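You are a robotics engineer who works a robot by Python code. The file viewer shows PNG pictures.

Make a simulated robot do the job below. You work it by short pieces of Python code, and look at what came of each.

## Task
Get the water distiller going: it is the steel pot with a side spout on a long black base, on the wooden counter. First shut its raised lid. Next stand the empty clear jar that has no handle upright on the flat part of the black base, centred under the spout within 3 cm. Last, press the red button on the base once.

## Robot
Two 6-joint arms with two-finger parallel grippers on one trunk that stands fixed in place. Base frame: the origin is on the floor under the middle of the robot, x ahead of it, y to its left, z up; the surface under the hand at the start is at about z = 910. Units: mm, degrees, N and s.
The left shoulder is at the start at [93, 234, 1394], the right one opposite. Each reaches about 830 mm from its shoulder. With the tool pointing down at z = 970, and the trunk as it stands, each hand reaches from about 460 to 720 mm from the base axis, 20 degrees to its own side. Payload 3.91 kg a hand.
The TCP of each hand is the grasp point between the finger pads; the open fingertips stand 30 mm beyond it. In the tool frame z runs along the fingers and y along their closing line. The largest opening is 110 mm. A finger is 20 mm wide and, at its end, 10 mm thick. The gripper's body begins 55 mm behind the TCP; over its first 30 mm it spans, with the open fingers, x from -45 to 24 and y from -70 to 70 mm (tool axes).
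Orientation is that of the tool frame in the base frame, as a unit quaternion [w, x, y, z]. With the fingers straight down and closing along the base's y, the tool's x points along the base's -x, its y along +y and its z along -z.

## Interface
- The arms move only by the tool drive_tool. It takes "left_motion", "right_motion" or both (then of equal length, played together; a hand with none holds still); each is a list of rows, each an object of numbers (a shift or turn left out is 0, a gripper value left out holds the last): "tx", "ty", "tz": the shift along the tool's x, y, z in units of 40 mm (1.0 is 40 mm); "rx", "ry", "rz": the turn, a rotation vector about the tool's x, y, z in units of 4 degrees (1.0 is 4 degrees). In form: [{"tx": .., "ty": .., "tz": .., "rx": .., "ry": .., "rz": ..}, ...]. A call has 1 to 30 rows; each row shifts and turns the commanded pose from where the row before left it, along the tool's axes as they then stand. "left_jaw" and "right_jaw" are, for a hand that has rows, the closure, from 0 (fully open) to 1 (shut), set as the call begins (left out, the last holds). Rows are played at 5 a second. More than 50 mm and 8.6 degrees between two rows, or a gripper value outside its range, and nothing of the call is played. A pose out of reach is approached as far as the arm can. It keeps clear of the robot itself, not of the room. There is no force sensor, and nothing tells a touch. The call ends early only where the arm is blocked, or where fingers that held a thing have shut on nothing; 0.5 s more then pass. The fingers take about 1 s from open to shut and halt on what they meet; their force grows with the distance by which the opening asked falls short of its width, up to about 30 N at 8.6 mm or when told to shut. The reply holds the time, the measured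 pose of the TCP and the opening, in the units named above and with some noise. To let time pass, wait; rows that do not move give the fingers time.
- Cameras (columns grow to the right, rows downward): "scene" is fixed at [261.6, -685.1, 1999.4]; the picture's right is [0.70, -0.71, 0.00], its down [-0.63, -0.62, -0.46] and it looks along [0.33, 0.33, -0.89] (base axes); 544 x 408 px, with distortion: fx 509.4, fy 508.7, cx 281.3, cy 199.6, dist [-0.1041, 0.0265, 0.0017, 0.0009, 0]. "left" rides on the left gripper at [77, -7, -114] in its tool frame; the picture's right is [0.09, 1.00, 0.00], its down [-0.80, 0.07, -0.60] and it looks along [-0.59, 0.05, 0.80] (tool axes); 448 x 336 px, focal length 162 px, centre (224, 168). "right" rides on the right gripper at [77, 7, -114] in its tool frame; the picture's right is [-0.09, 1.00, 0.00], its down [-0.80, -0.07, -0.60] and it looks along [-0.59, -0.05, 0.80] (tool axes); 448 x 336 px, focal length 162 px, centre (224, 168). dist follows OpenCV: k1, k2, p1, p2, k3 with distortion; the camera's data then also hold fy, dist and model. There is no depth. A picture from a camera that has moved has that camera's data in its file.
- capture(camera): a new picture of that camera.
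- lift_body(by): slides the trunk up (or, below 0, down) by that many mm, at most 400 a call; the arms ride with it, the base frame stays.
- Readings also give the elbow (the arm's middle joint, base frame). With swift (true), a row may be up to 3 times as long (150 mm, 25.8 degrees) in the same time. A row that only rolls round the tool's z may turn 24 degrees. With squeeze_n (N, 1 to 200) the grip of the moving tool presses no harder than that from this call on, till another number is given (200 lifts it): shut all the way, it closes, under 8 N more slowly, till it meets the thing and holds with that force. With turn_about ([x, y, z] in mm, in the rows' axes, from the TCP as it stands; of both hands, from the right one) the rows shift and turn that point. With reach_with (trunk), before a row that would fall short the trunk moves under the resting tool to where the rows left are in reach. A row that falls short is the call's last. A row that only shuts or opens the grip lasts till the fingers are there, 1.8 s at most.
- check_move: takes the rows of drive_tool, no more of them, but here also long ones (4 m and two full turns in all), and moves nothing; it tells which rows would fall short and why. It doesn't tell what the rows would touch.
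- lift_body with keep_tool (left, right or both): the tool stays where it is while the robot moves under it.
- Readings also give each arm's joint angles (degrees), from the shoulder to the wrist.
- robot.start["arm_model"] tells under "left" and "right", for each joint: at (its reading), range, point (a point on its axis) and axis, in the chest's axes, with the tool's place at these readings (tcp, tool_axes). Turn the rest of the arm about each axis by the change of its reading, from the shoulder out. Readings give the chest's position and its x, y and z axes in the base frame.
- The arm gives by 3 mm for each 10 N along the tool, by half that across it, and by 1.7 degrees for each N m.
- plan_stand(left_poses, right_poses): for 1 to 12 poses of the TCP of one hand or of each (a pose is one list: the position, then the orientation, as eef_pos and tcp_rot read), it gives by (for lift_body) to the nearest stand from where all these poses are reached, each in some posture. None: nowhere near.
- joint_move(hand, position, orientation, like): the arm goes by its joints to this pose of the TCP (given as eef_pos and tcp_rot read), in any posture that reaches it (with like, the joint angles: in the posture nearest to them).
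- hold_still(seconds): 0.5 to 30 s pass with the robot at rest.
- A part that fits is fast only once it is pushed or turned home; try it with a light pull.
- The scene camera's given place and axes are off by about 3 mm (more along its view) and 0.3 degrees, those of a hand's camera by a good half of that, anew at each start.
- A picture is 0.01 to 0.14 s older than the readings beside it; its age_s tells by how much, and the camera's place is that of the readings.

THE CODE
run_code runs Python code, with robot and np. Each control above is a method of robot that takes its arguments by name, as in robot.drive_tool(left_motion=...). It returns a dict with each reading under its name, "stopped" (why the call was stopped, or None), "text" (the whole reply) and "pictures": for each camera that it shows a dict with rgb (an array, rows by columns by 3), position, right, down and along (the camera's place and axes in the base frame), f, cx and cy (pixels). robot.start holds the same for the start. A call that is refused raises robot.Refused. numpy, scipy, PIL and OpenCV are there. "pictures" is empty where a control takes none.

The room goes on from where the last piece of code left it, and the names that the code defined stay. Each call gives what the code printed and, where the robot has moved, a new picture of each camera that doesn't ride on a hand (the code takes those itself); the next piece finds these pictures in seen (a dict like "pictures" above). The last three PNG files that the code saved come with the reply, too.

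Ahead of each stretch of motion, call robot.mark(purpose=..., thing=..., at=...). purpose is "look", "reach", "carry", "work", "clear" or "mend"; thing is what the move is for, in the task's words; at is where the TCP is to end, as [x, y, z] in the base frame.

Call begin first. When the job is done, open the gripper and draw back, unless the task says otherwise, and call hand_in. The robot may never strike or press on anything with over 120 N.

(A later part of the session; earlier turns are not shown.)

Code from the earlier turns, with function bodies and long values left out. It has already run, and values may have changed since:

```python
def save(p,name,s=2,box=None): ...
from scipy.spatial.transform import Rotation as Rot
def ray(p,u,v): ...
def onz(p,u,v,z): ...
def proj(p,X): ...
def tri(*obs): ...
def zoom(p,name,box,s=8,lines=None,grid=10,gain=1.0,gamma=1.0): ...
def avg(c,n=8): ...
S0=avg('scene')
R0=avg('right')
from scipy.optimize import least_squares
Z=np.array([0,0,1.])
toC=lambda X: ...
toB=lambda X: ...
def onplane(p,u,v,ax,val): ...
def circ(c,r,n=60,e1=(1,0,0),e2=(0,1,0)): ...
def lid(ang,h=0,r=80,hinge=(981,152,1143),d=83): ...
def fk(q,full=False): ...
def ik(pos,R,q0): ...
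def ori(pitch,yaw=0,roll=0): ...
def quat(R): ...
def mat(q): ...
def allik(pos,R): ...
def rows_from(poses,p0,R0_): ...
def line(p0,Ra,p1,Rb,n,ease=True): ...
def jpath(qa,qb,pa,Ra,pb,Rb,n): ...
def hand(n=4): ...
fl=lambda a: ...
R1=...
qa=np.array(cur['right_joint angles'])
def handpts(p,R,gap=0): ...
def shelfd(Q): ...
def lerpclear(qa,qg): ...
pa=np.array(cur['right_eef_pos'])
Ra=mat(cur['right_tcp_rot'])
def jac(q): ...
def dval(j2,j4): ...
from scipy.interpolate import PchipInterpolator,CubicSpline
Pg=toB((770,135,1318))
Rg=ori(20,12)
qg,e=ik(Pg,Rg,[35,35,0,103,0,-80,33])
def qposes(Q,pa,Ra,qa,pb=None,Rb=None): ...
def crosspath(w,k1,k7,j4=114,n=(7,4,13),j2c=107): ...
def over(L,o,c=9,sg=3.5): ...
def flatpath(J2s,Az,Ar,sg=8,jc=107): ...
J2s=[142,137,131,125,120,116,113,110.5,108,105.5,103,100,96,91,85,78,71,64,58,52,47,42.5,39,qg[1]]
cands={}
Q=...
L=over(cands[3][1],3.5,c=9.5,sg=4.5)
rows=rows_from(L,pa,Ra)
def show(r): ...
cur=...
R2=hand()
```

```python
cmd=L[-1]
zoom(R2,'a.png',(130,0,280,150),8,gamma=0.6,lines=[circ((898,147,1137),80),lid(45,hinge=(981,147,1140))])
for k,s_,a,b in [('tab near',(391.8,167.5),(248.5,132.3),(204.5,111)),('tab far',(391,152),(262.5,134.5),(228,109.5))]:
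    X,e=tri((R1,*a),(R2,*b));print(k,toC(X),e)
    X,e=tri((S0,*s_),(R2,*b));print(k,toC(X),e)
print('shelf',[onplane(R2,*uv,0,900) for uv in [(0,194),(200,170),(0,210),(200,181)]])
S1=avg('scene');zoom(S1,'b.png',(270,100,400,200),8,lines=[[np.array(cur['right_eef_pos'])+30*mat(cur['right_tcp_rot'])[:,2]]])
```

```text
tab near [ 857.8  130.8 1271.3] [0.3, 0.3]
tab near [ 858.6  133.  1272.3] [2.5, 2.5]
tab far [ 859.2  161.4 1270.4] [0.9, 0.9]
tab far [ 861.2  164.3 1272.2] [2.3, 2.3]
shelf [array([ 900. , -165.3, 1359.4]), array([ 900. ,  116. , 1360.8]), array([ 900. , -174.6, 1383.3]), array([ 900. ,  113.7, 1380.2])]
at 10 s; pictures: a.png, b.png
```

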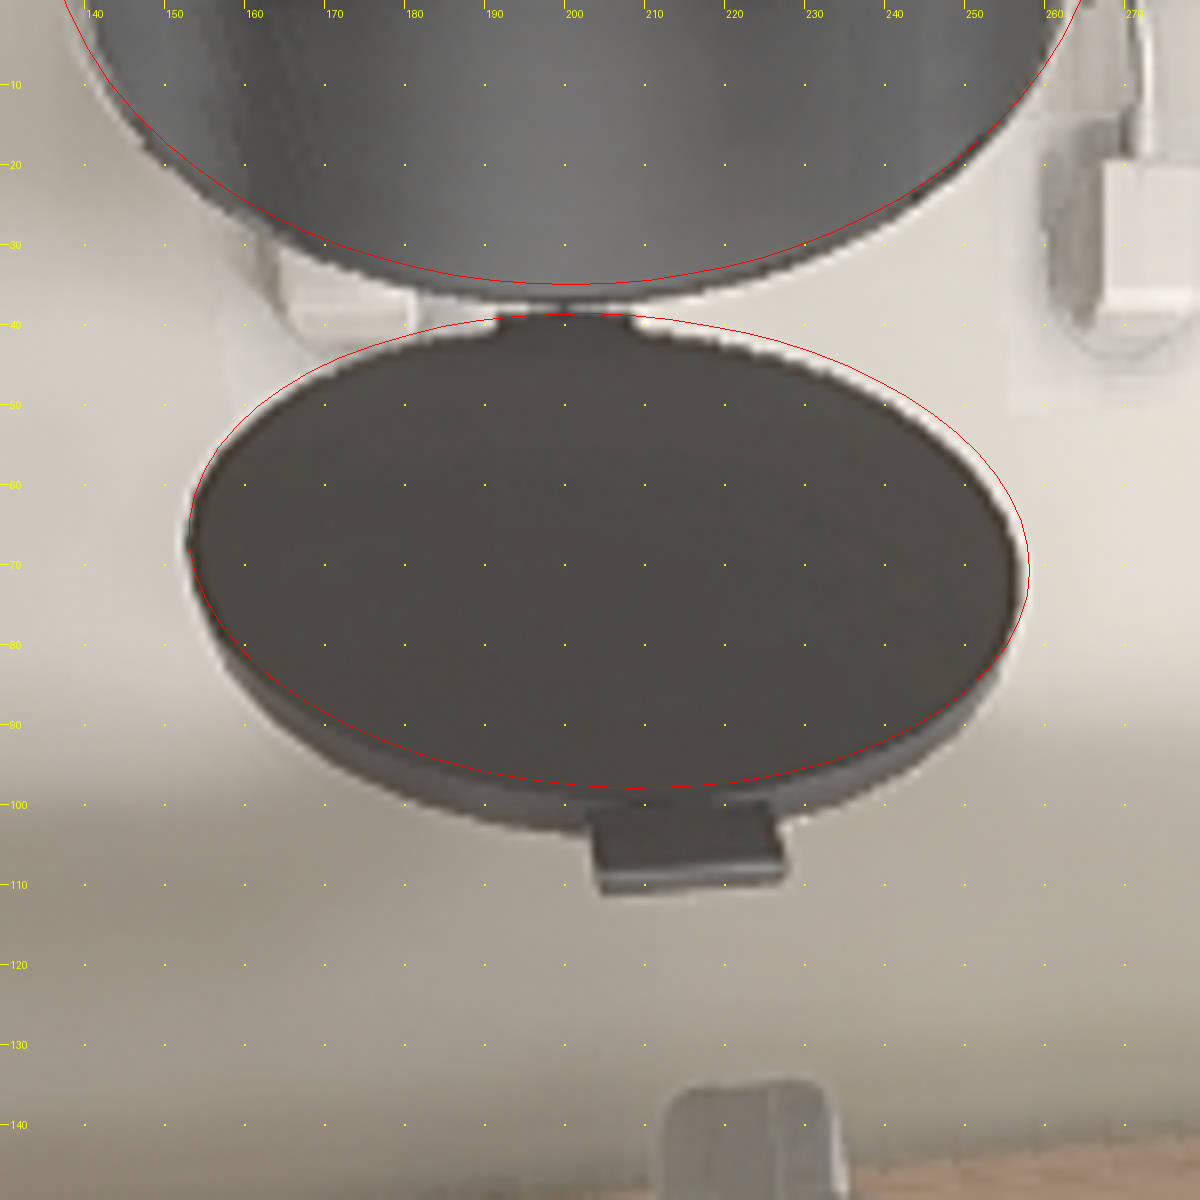

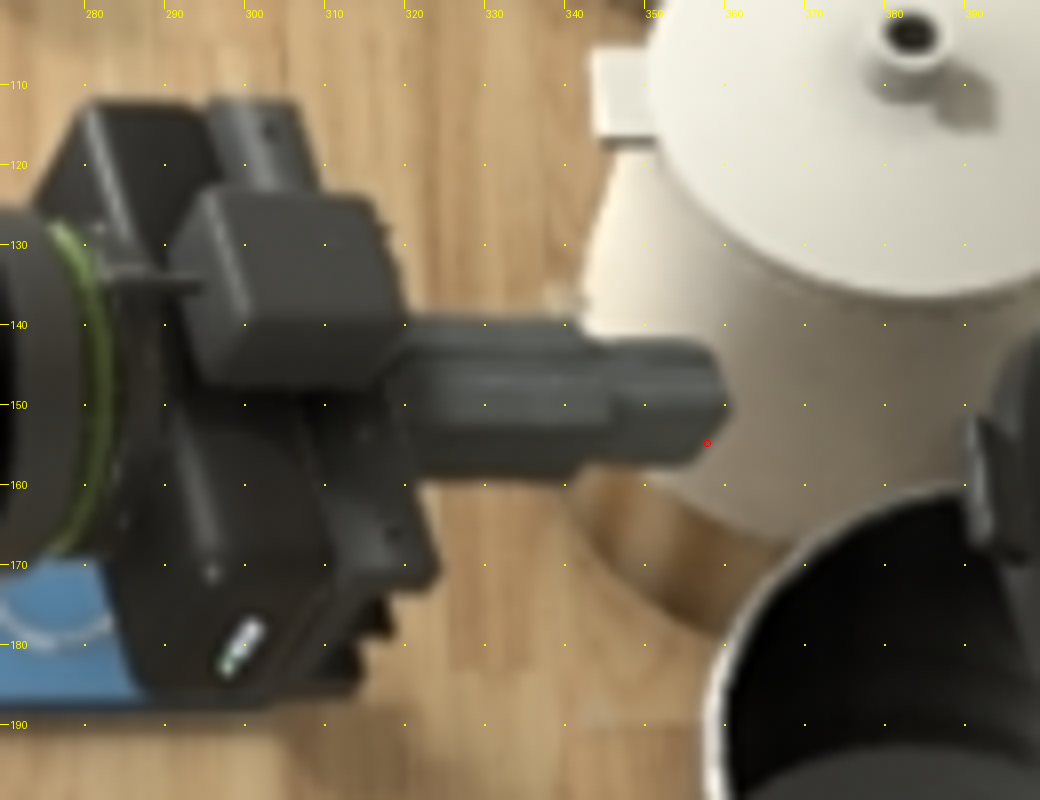

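```python
def spline(keys,n,ease=True):
    # keys: list of (t, [U,V,Z,pitch,yaw]); returns parameter rows
    t=np.array([k[0] for k in keys],float);K=np.array([k[1] for k in keys],float)
    s=np.arange(1,n+1)/n
    if ease: s=0.4*s+0.6*s*s*(3-2*s)
    return PchipInterpolator(t,K)(t[0]+s*(t[-1]-t[0]))
def poses(K,off=(0,0,0)):
    out=[]
    for k in K:
        R=ori(k[3],k[4]);out.append((toB(k[:3])-R@np.array(off,float),R))
    return out
def go(L,**kw):
    global cmd,cur
    cur=robot.drive_tool(right_motion=rows_from(L,*cmd),**kw);cmd=L[-1];show(cur);print('aim',toC(cmd[0]));return cur
def chk(L): print(robot.check_move(right_motion=rows_from(L,*cmd))['text'])
tipo=(10,0,28)
t0=toC(cmd[0]+cmd[1]@np.array(tipo));print(t0)
def arc(th,r=150,h=7):
    t=np.radians(th);return [980-r*np.cos(t)+h*np.sin(t),146,1143+r*np.sin(t)+h*np.cos(t)]
K1=spline([(0,[*t0,20,12]),(55,[850,145,1297,22,12]),(85,[876,146,1291,24,12]),(100,[882,146,1277,25,12])],5)
K2=spline([(0,K1[-1]),(15,[881,146,1262,25,12]),(62,[*arc(30),27,12]),(101,[*arc(15),29,12]),(138,[*arc(0.8),30,12])],12)
L1=poses(K1,tipo);L2=poses(K2,tipo);chk(L1+L2);print(K2,min(shelfd(handpts(*x)) for x in L1+L2))
robot.mark(purpose='reach',thing='raised lid of the water distiller',at=fl(L1[-1][0]));go(L1)
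robot.mark(purpose='work',thing='raised lid of the water distiller',at=fl(L2[-1][0]));go(L2)
R3=hand();save(R3,'right.png',2.5)
S2=avg('scene');zoom(S2,'b.png',(320,130,460,290),7,gamma=.7)
```

```text
[ 792.4  139.8 1299. ]
every row is in reach
[[ 881.8  146.  1270.5   25.    12. ]
 [ 881.   146.  1261.7   25.    12. ]
 [ 877.1  146.  1252.    25.2   12. ]
 [ 868.6  146.  1241.7   25.8   12. ]
 [ 858.2  146.  1230.6   26.6   12. ]
 [ 850.1  146.  1218.    27.4   12. ]
 [ 843.1  146.  1204.6   28.2   12. ]
 [ 837.7  146.  1191.3   28.9   12. ]
 [ 834.4  146.  1178.8   29.3   12. ]
 [ 832.   146.  1167.6   29.7   12. ]
 [ 830.7  146.  1158.4   29.9   12. ]
 [ 830.1  146.  1152.1   30.    12. ]] 52.198909638229615
None | t 11.6 C [ 860.8  141.9 1299.2] z [ 88.7  18.4 -42.3] gap 0.1 q [42.9, 39.4, 0.0, 84.9, 2.8, -73.4, 33.1] chest [7.6, -0.8, 1388.9]
aim [ 861.3  141.6 1297.9]
None | t 14.4 C [ 811.3  142.9 1176.1] z [ 85.   17.6 -49.7] gap 0.1 q [29.9, 31.9, 0.0, 90.3, -3.3, -70.6, 37.6] chest [6.9, -1.3, 1388.5]
aim [ 811.3  142.  1174.8]
at 14 s; pictures: scene, right.png, b.png
```

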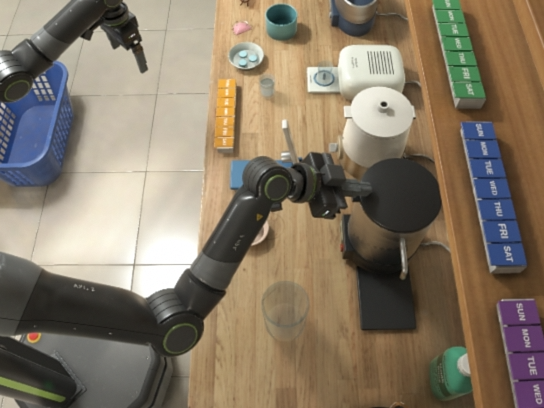

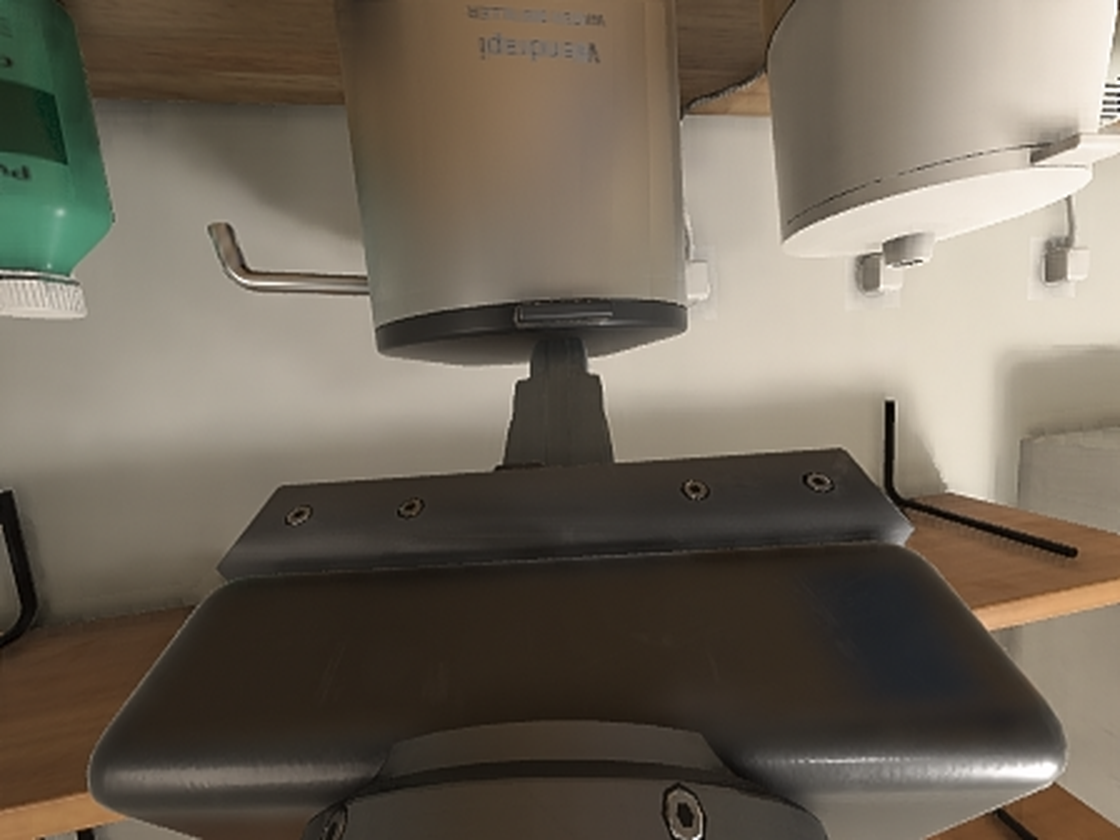

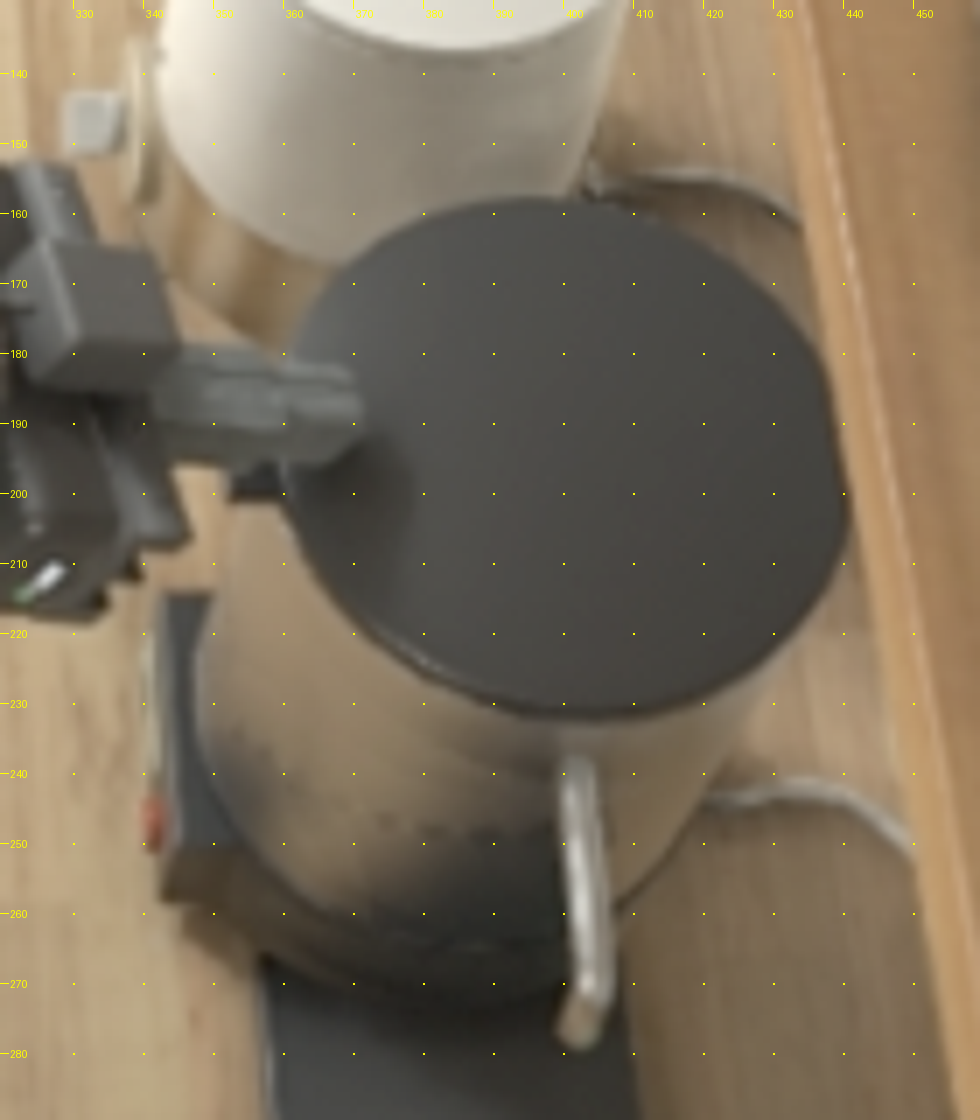

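```python
zoom(R3,'a.png',(140,100,290,165),9,gamma=.6,lines=[circ((898,146.5,1139),80.5)[15:46]])
zoom(R3,'b.png',(140,100,290,165),9,gamma=.6)
zoom(R3,'c.png',(70,75,160,130),10)
X,e=tri((R1,175,8),(R3,87,90.5));print(toC(X),e)
X,e=tri((S0,401.8,277),(R3,87,90.5));print(toC(X),e)
for i in range(3):
    r=robot.capture(camera='right');print(r.keys()) if i==0 else None
    if 'right_eef_pos' in r: print(toC(r['right_eef_pos']))
```

```text
[ 897.8   -0.1 1084.3] [1.3, 1.3]
[ 897.3    4.2 1087.1] [2.8, 2.8]
dict_keys(['stopped', 'text', 'taken', 'pictures'])
at 14 s; pictures: a.png, b.png, c.png
```

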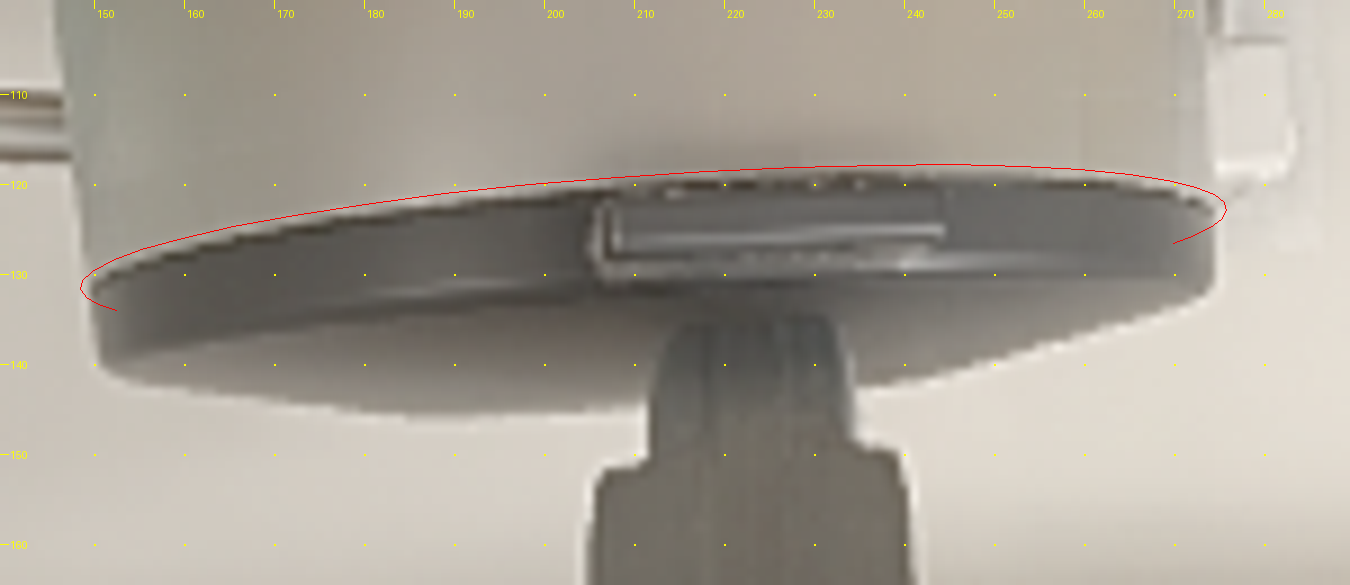

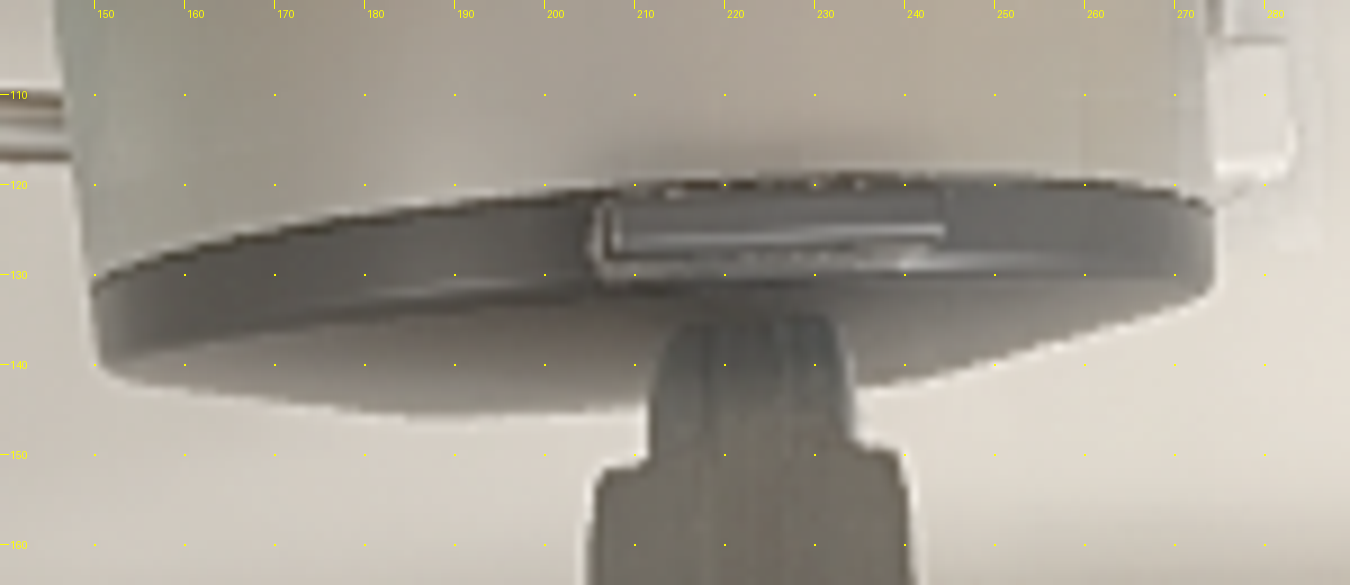

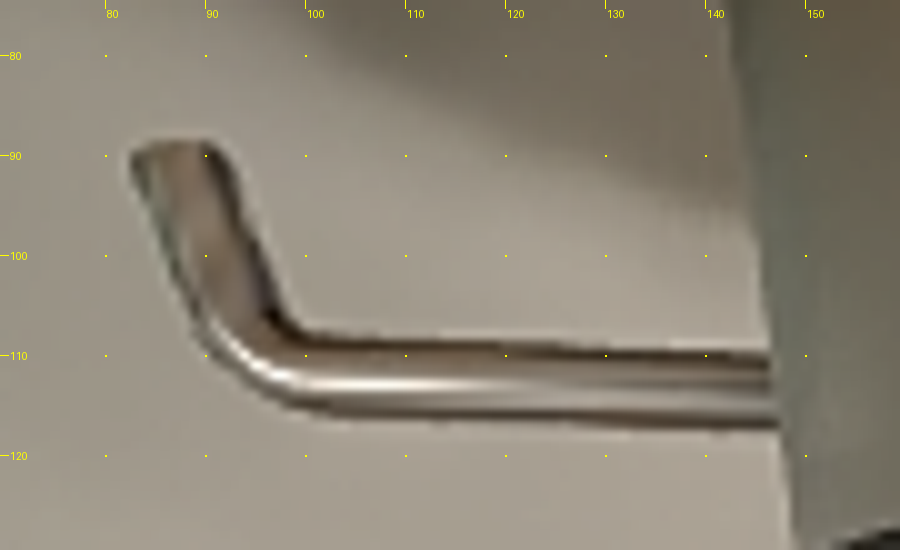

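```python
L=[(cmd[0]-Z*d,cmd[1]) for d in (2,3.5)]
robot.mark(purpose='work',thing='lid of the water distiller',at=fl(L[-1][0]));go(L)
R4=hand();zoom(R4,'b.png',(140,100,290,165),9,gamma=.6)
print(toC(R3['position']),toC(R4['position']))
```

```text
None | t 15.3 C [ 809.5  142.2 1176.2] z [ 85.4  18.  -48.9] gap 0.1 q [29.7, 31.7, 0.0, 90.3, -3.7, -70.1, 37.7] chest [5.4, 0.2, 1388.2]
aim [ 811.3  142.  1171.3]
[ 675.2  121.4 1165.2] [ 672.6  120.2 1164.5]
at 15 s; pictures: scene, b.png
```

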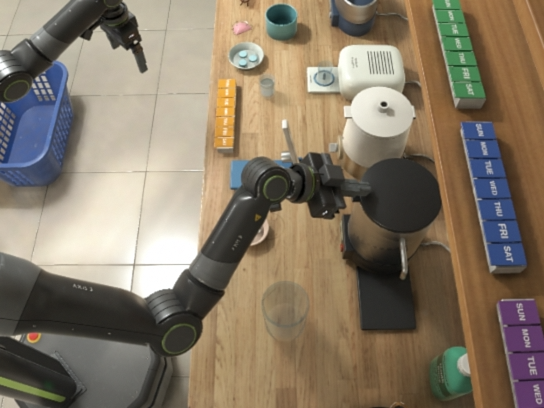

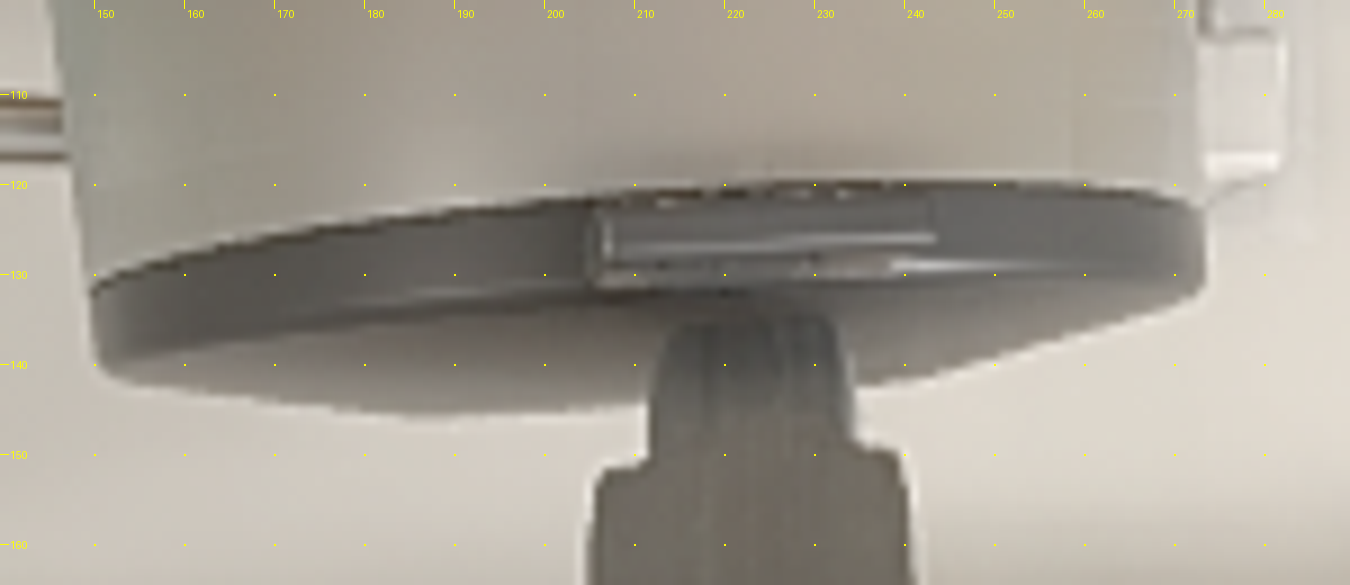

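```python
c0=toC(cmd[0])
K=spline([(0,[*c0,30,12]),(30,[795,137,1192,30,12]),(170,[675,60,1170,28,10]),(290,[598,-22,1105,26,8]),(350,[588,-49,1052,25,8])],15)
L=poses(K);chk(L)
robot.mark(purpose='clear',thing='lid of the water distiller',at=fl(L[2][0]));go(L[:3])
robot.mark(purpose='reach',thing='empty clear jar without handle',at=fl(L[-1][0]));go(L[3:],right_jaw=0)
R5=hand(6);save(R5,'right.png',2.5)
```

```text
every row is in reach
None | t 16.4 C [ 781.6  130.4 1190.5] z [ 85.   17.9 -49.5] gap 0.1 q [27.0, 32.9, 0.0, 99.3, -2.5, -76.9, 38.2] chest [6.2, -1.9, 1389.2]
aim [ 781.   130.9 1191.4]
None | t 19.2 C [ 591.9  -51.3 1051.1] z [ 89.4  12.8 -42.9] gap 109.3 q [-22.9, 28.4, 0.0, 126.5, -24.4, -58.5, 58.9] chest [4.5, -0.5, 1388.8]
aim [ 588.  -49. 1052.]
at 19 s; pictures: scene, right.png
```

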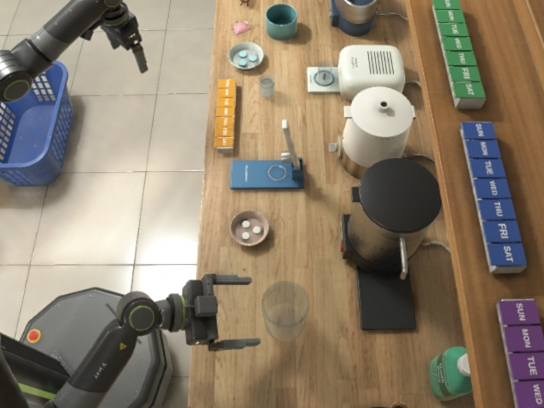

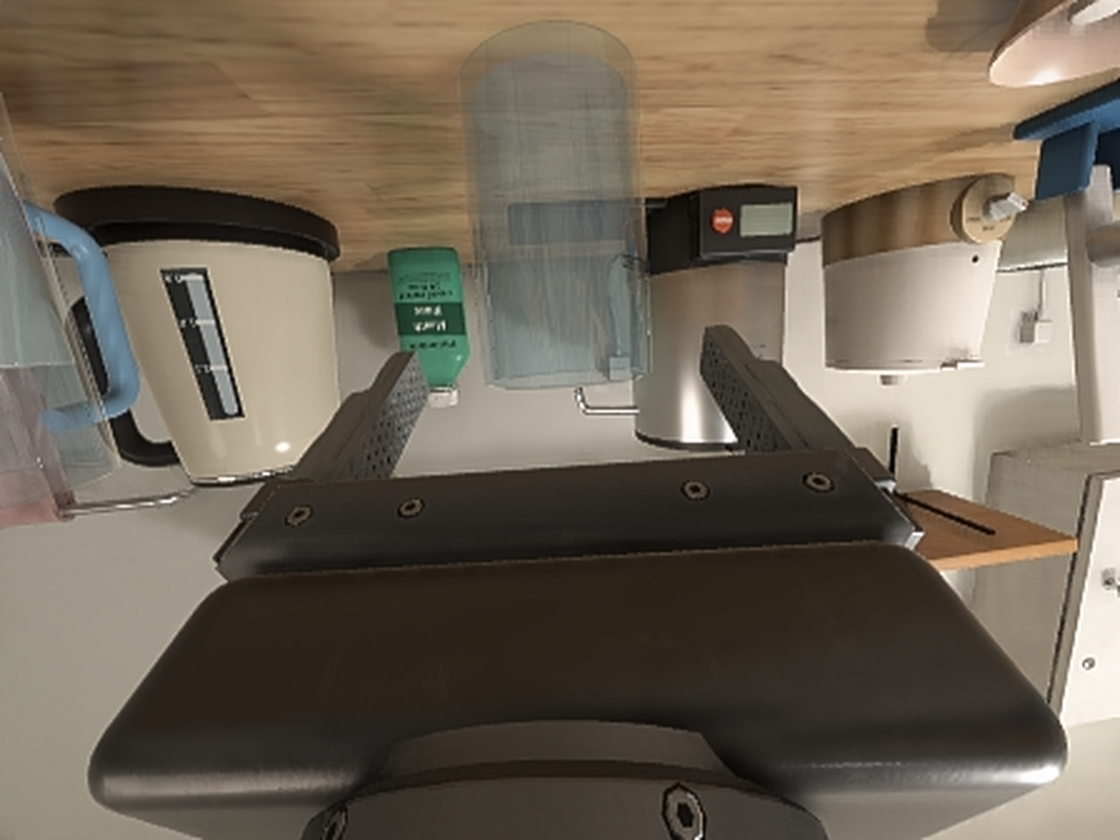

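```python
def toolpose(p):
    A=np.array([[-0.0896,0.996,0],[-0.8012,-0.0721,-0.5941],[-0.5917,-0.0532,0.8044]]).T
    B=np.array([p['right'],p['down'],p['along']]).T
    R=Rot.from_matrix(B@np.linalg.inv(A)).as_matrix();return p['position']-R@np.array([77,7,-114.5]),R
print('tool from cam',toC(toolpose(R5)[0]),toC(toolpose(R4)[0]),toC(R5['position']))
jl=[circ((679,-36,1048),44.5),circ((679,-36,910),42)]
zoom(R5,'a.png',(170,0,330,190),6,lines=jl+[[toB((897.5,0,1084))]],gamma=.8)
zoom(R5,'b.png',(190,60,330,120),9,gamma=.6)
X,e=tri((S0,341.2,247),(R5,288.3,88));print('button',toC(X),e)
X,e=tri((R0,220.5,156.2),(R5,288.3,88));print('button',toC(X),e)
X,e=tri((S0,360.7,328.5),(R5,203,85));print('plate',toC(X),e)
```

```text
tool from cam [ 590.8  -49.1 1051.8] [ 808.6  141.7 1175.5] [ 454.8  -61.9 1030.8]
button [808.7 125.3 943.1] [3.1, 3.1]
button [810.8 121.3 941.9] [1.5, 1.5]
plate [839.7 -53.8 920.1] [3.8, 3.8]
at 19 s; pictures: a.png, b.png
```

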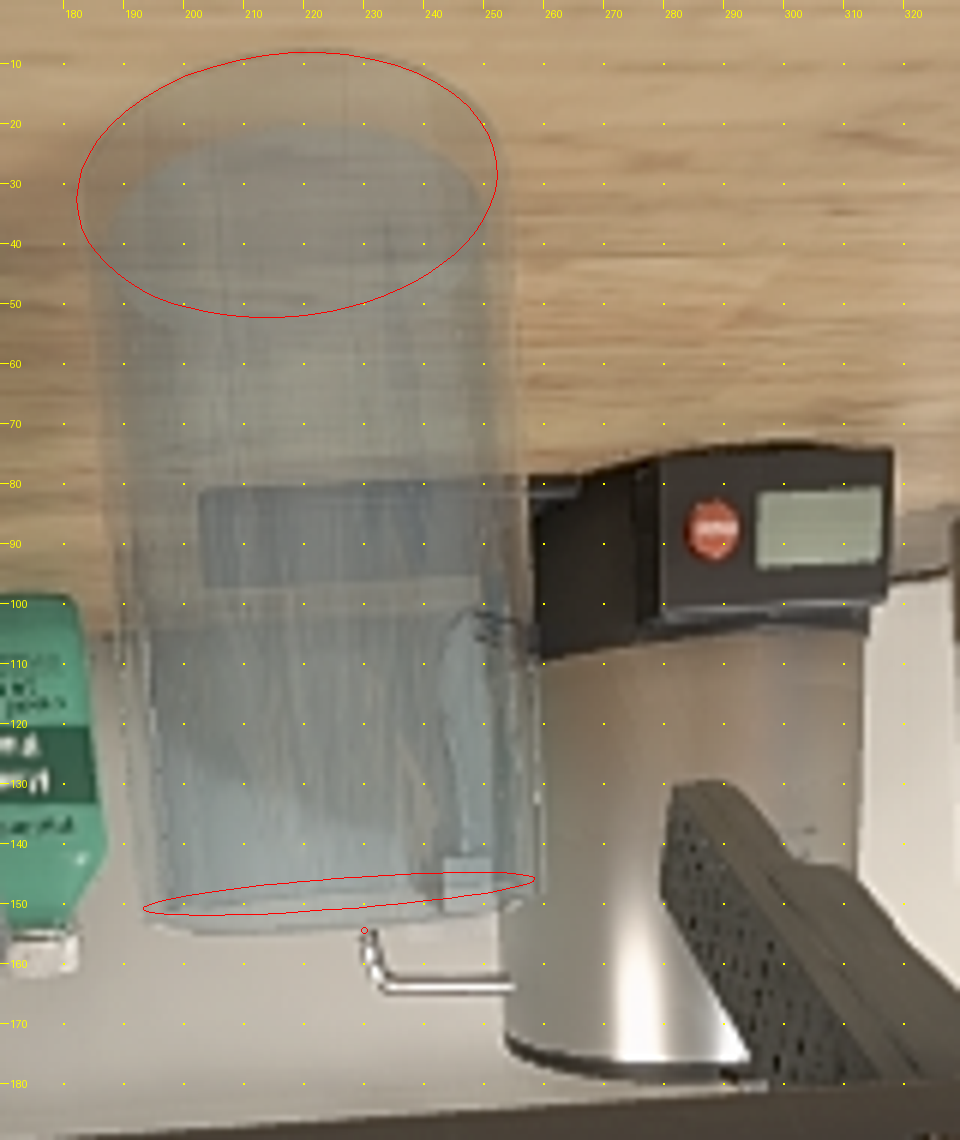

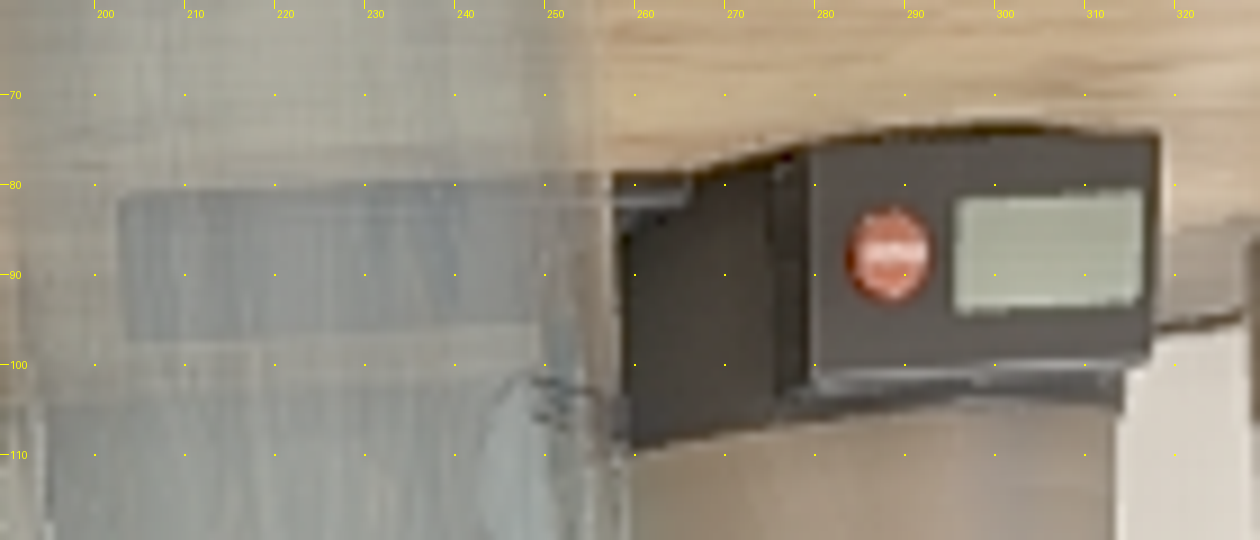

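```python
print([onplane(R5,*uv,0,840) for uv in [(262,78.6),(262,81.7),(202.5,83)]])
cmd=(toB((590,-49.5,1051.7)),cmd[1])
K=spline([(0,[*toC(cmd[0]),25,8]),(45,[626,-42.5,1028,22,8]),(90,[670,-36,1013,20,8])],6)
L=poses(K);chk(L)
robot.mark(purpose='reach',thing='empty clear jar without handle',at=fl(L[-1][0]));go(L)
R6=hand();save(R6,'right.png',2.5);print(toC(toolpose(R6)[0]))
S3=avg('scene',4);zoom(S3,'a.png',(210,250,340,370),8)
```

```text
[array([840. ,  76. , 911.9]), array([840. ,  75.8, 918.3]), array([840. , -58.2, 915. ])]
every row is in reach
None | t 20.8 C [ 669.4  -34.4 1013.5] z [ 93.1  13.1 -34. ] gap 109.3 q [-13.9, 29.3, 0.0, 107.4, -31.2, -46.1, 67.0] chest [5.6, -1.9, 1388.9]
aim [ 670.  -36. 1013.]
[ 669.4  -34.3 1014.9]
at 21 s; pictures: scene, right.png, a.png
```

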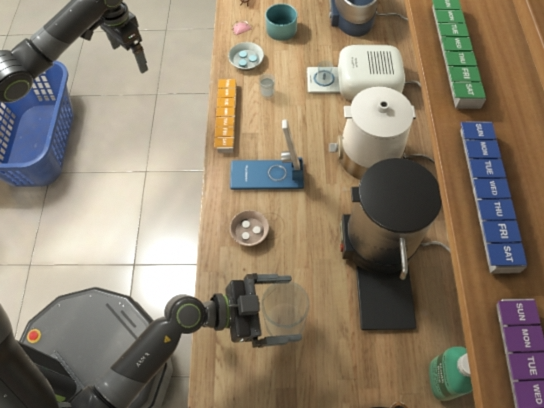

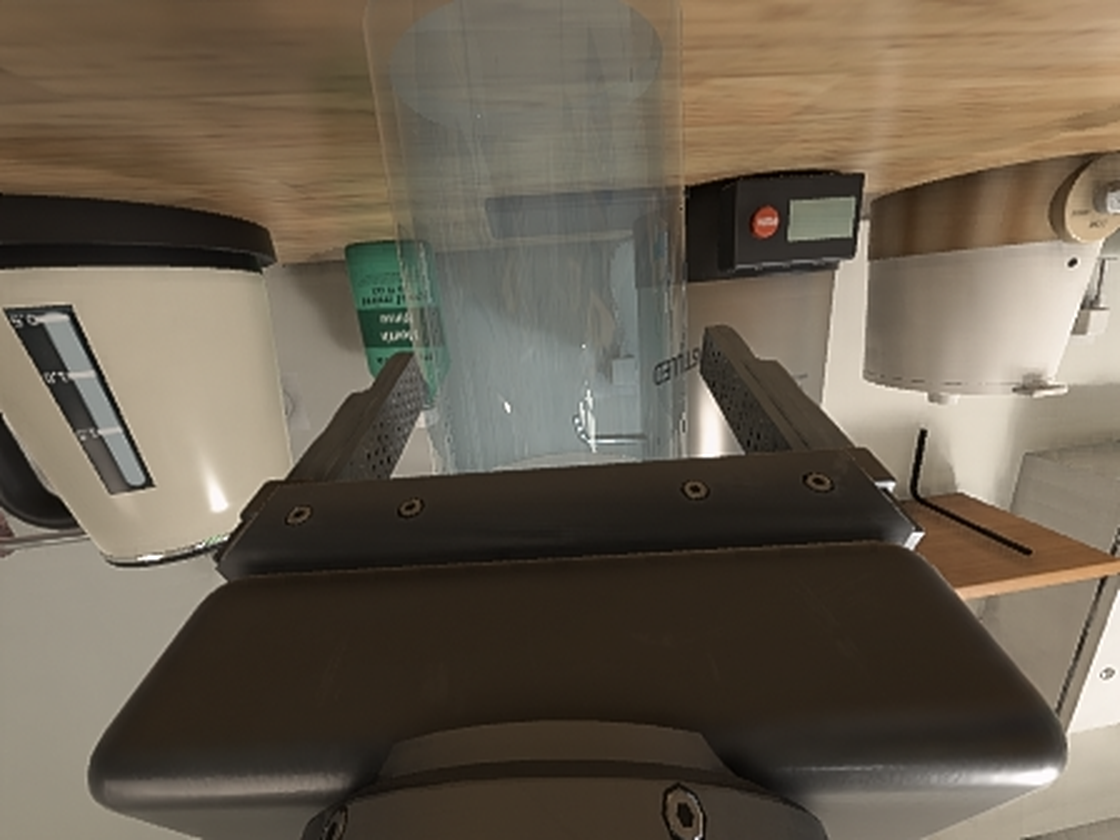

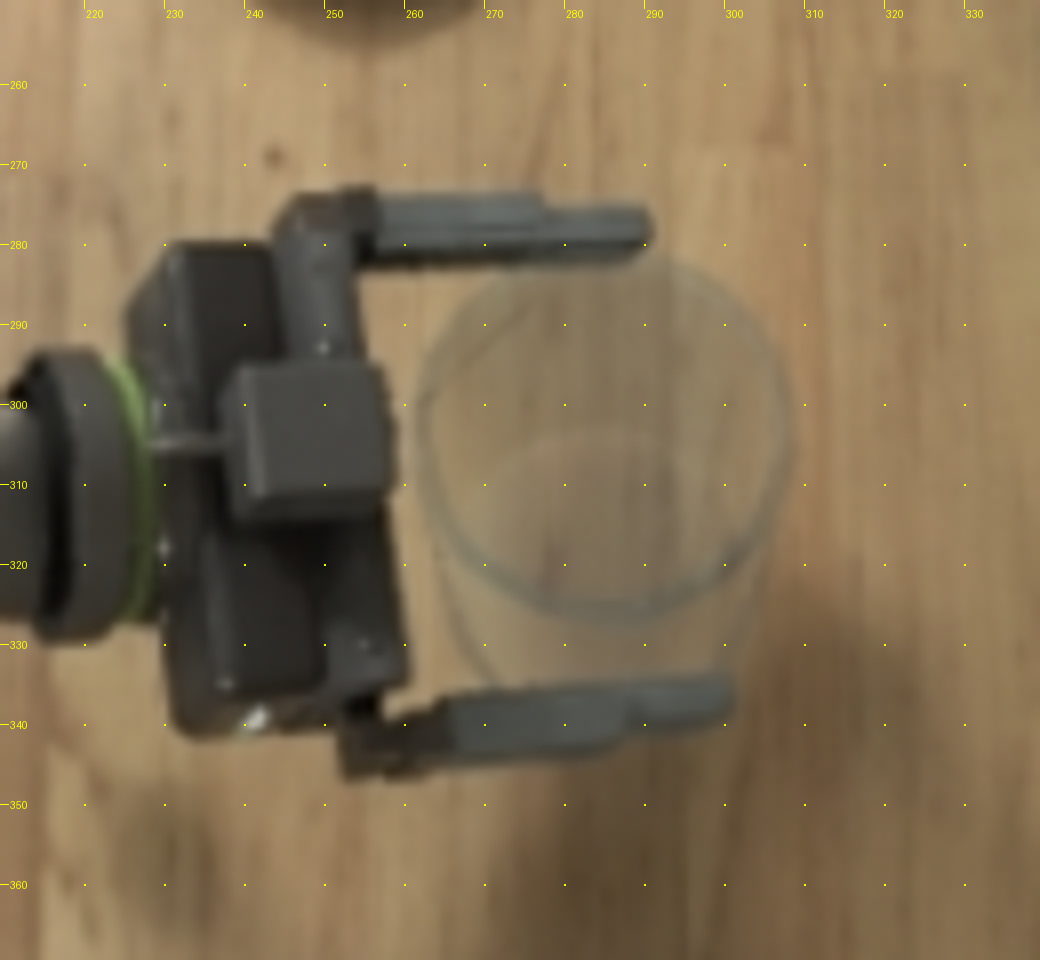

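```python
robot.mark(purpose='reach',thing='empty clear jar without handle',at=fl(cmd[0]))
go([cmd],right_jaw=1)
R7=hand();g0=toC(toolpose(R7)[0]);print(g0)
assert 78<cur['right_finger_gap']<94
K=spline([(0,[670,-36,1013,20,8]),(20,[676,-35,1028,20,8]),(50,[705,-31,1031,20,8]),(125,[778,-21,1031,20,8])],7)
L=poses(K)
robot.mark(purpose='carry',thing='empty clear jar without handle',at=fl(toB((888,-4,1020))));go(L)
R8=hand(6);save(R8,'right.png',2.5);print(toC(toolpose(R8)[0]));save(R7,'b.png',2.5)
S4=avg('scene',4);zoom(S4,'a.png',(270,220,430,360),7)
```

```text
None | t 22.0 C [ 669.3  -35.  1013.6] z [ 93.1  13.4 -34. ] gap 90.3 q [-14.0, 29.4, 0.0, 107.4, -31.4, -46.0, 67.2] chest [5.6, -2.0, 1388.9]
aim [ 670.  -36. 1013.]
[ 669.5  -35.  1015.1]
None | t 23.8 C [ 778.8  -21.5 1031.9] z [ 93.1  13.4 -34. ] gap 90.3 q [0.0, 37.1, 0.0, 91.2, -21.5, -41.9, 65.1] chest [6.2, -2.5, 1388.4]
aim [ 778.  -21. 1031.]
[ 777.9  -21.  1032.2]
at 24 s; pictures: scene, right.png, b.png, a.png
```

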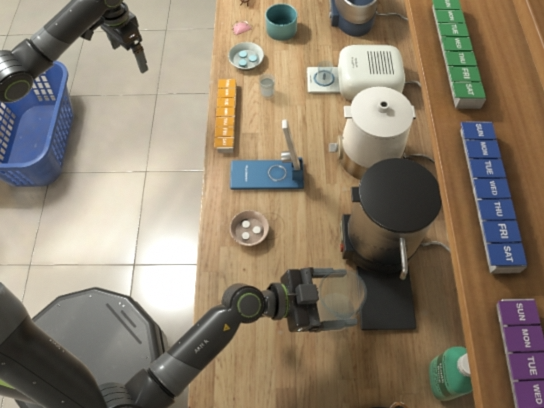

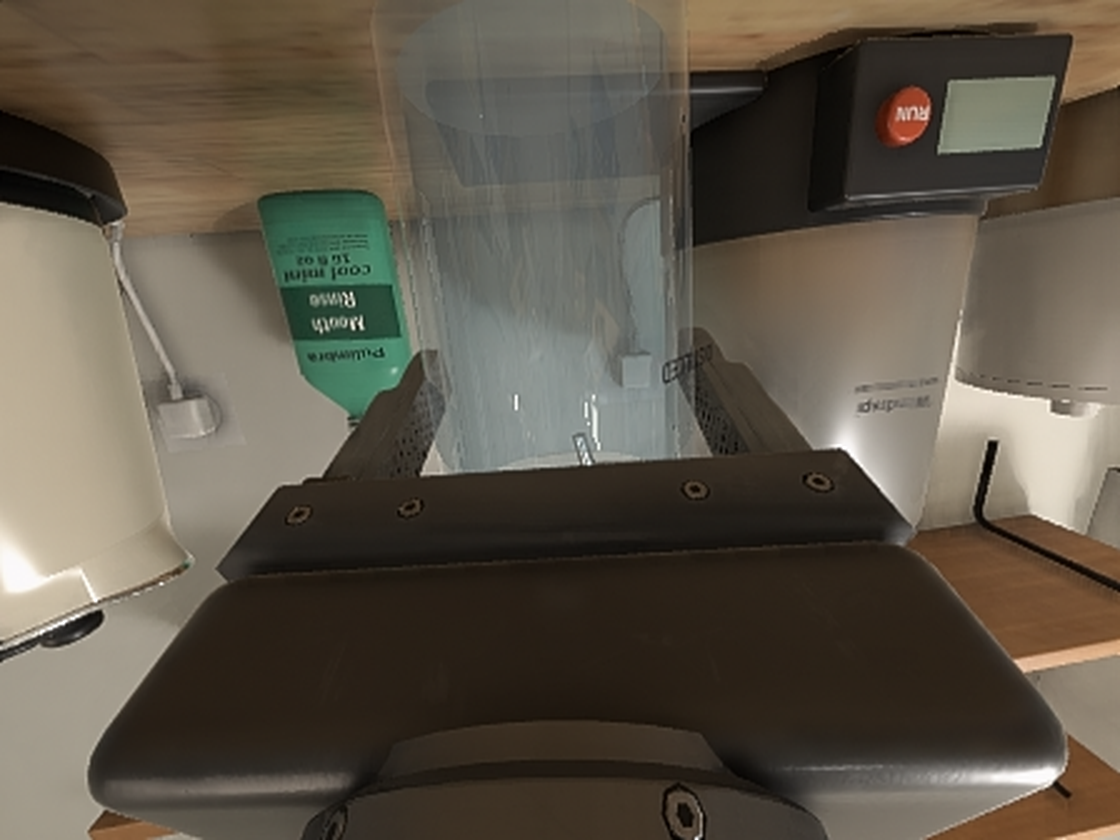

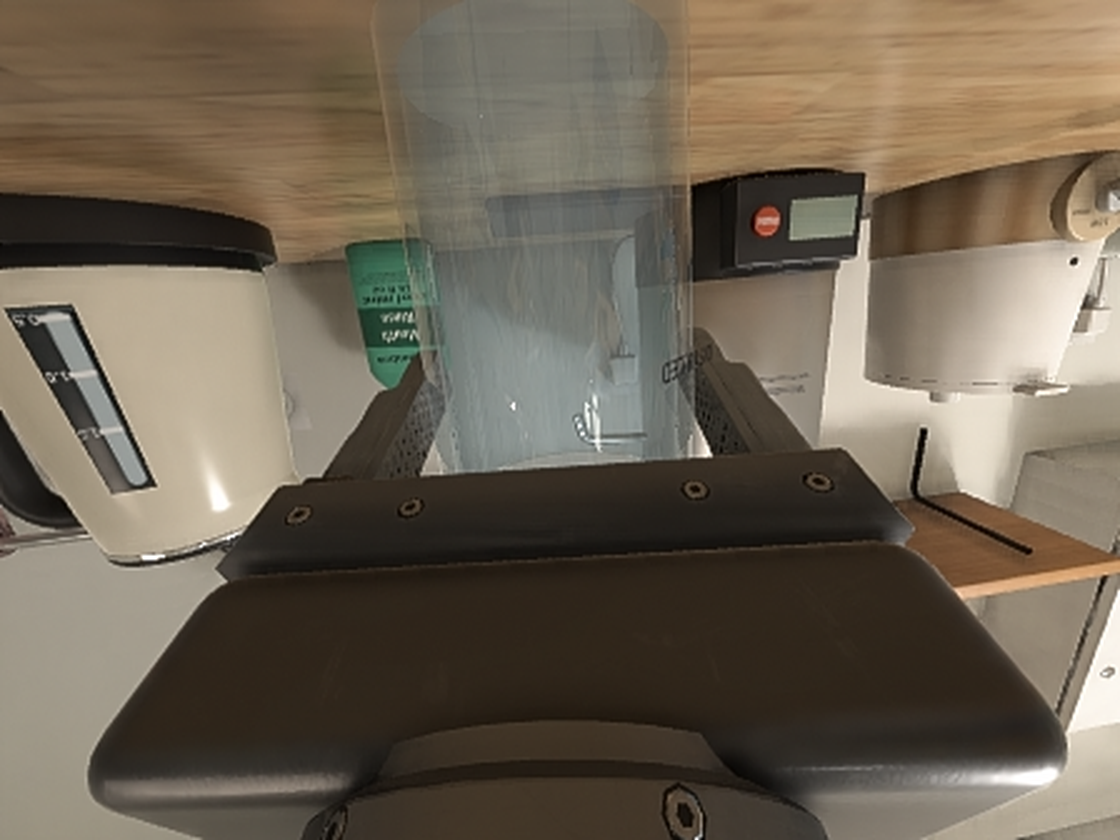

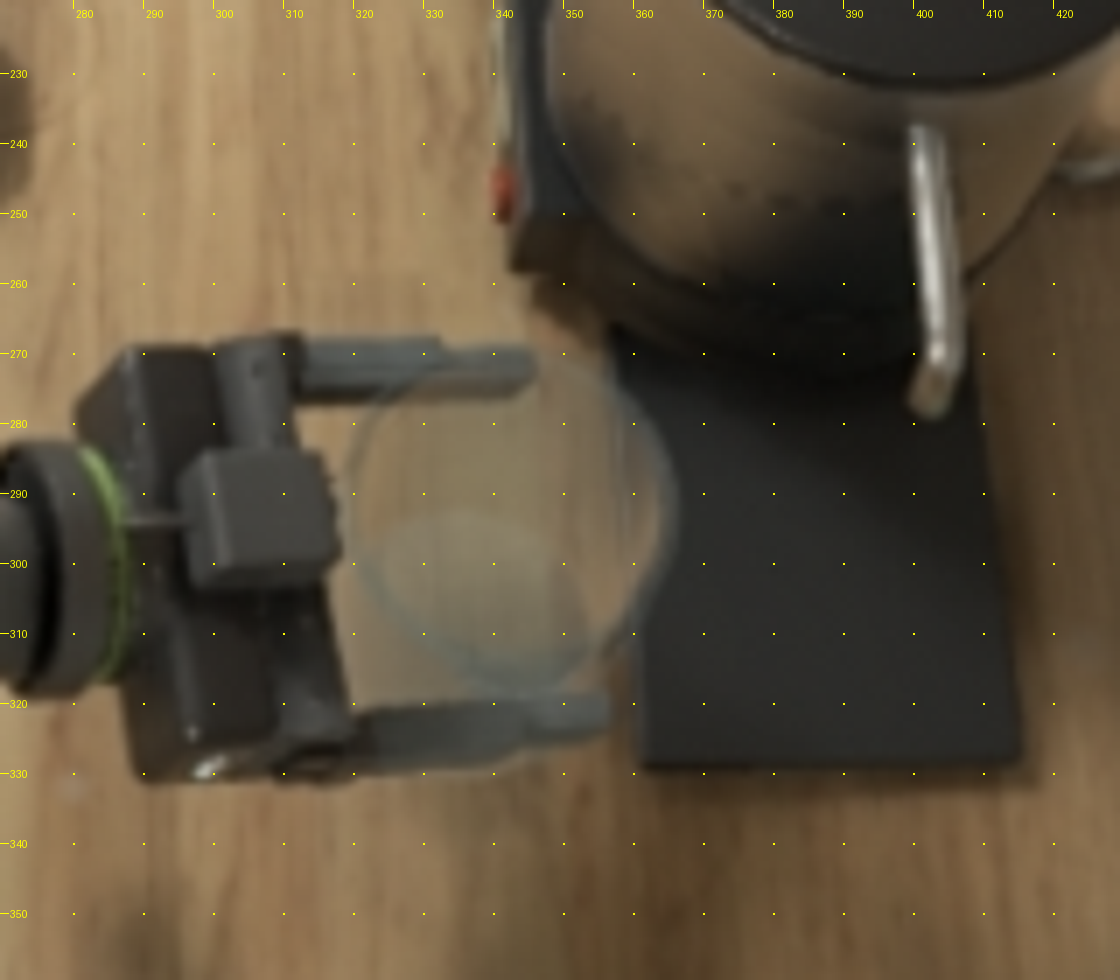

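```python
zoom(R8,'a.png',(260,0,435,100),8,gamma=.55)
zoom(R7,'b.png',(265,55,360,120),12,gamma=.55)
zoom(R8,'c.png',(160,15,290,200),6,gamma=.9,lines=[[toB((897.5,0,1084))],circ((788,-19.5,1069),45.5),toB([(840,76,918),(840,-57,918),(957,-57,918),(957,76,918)])])
X,e=tri((R7,307,88),(R8,364.5,46));print('button',toC(X),e)
X,e=tri((R5,288.7,88),(R8,364.5,46));print('button',toC(X),e)
```

```text
button [804.3 121.4 944.1] [0.0, 0.0]
button [802.3 119.5 944.4] [0.3, 0.3]
at 24 s; pictures: a.png, b.png, c.png
```

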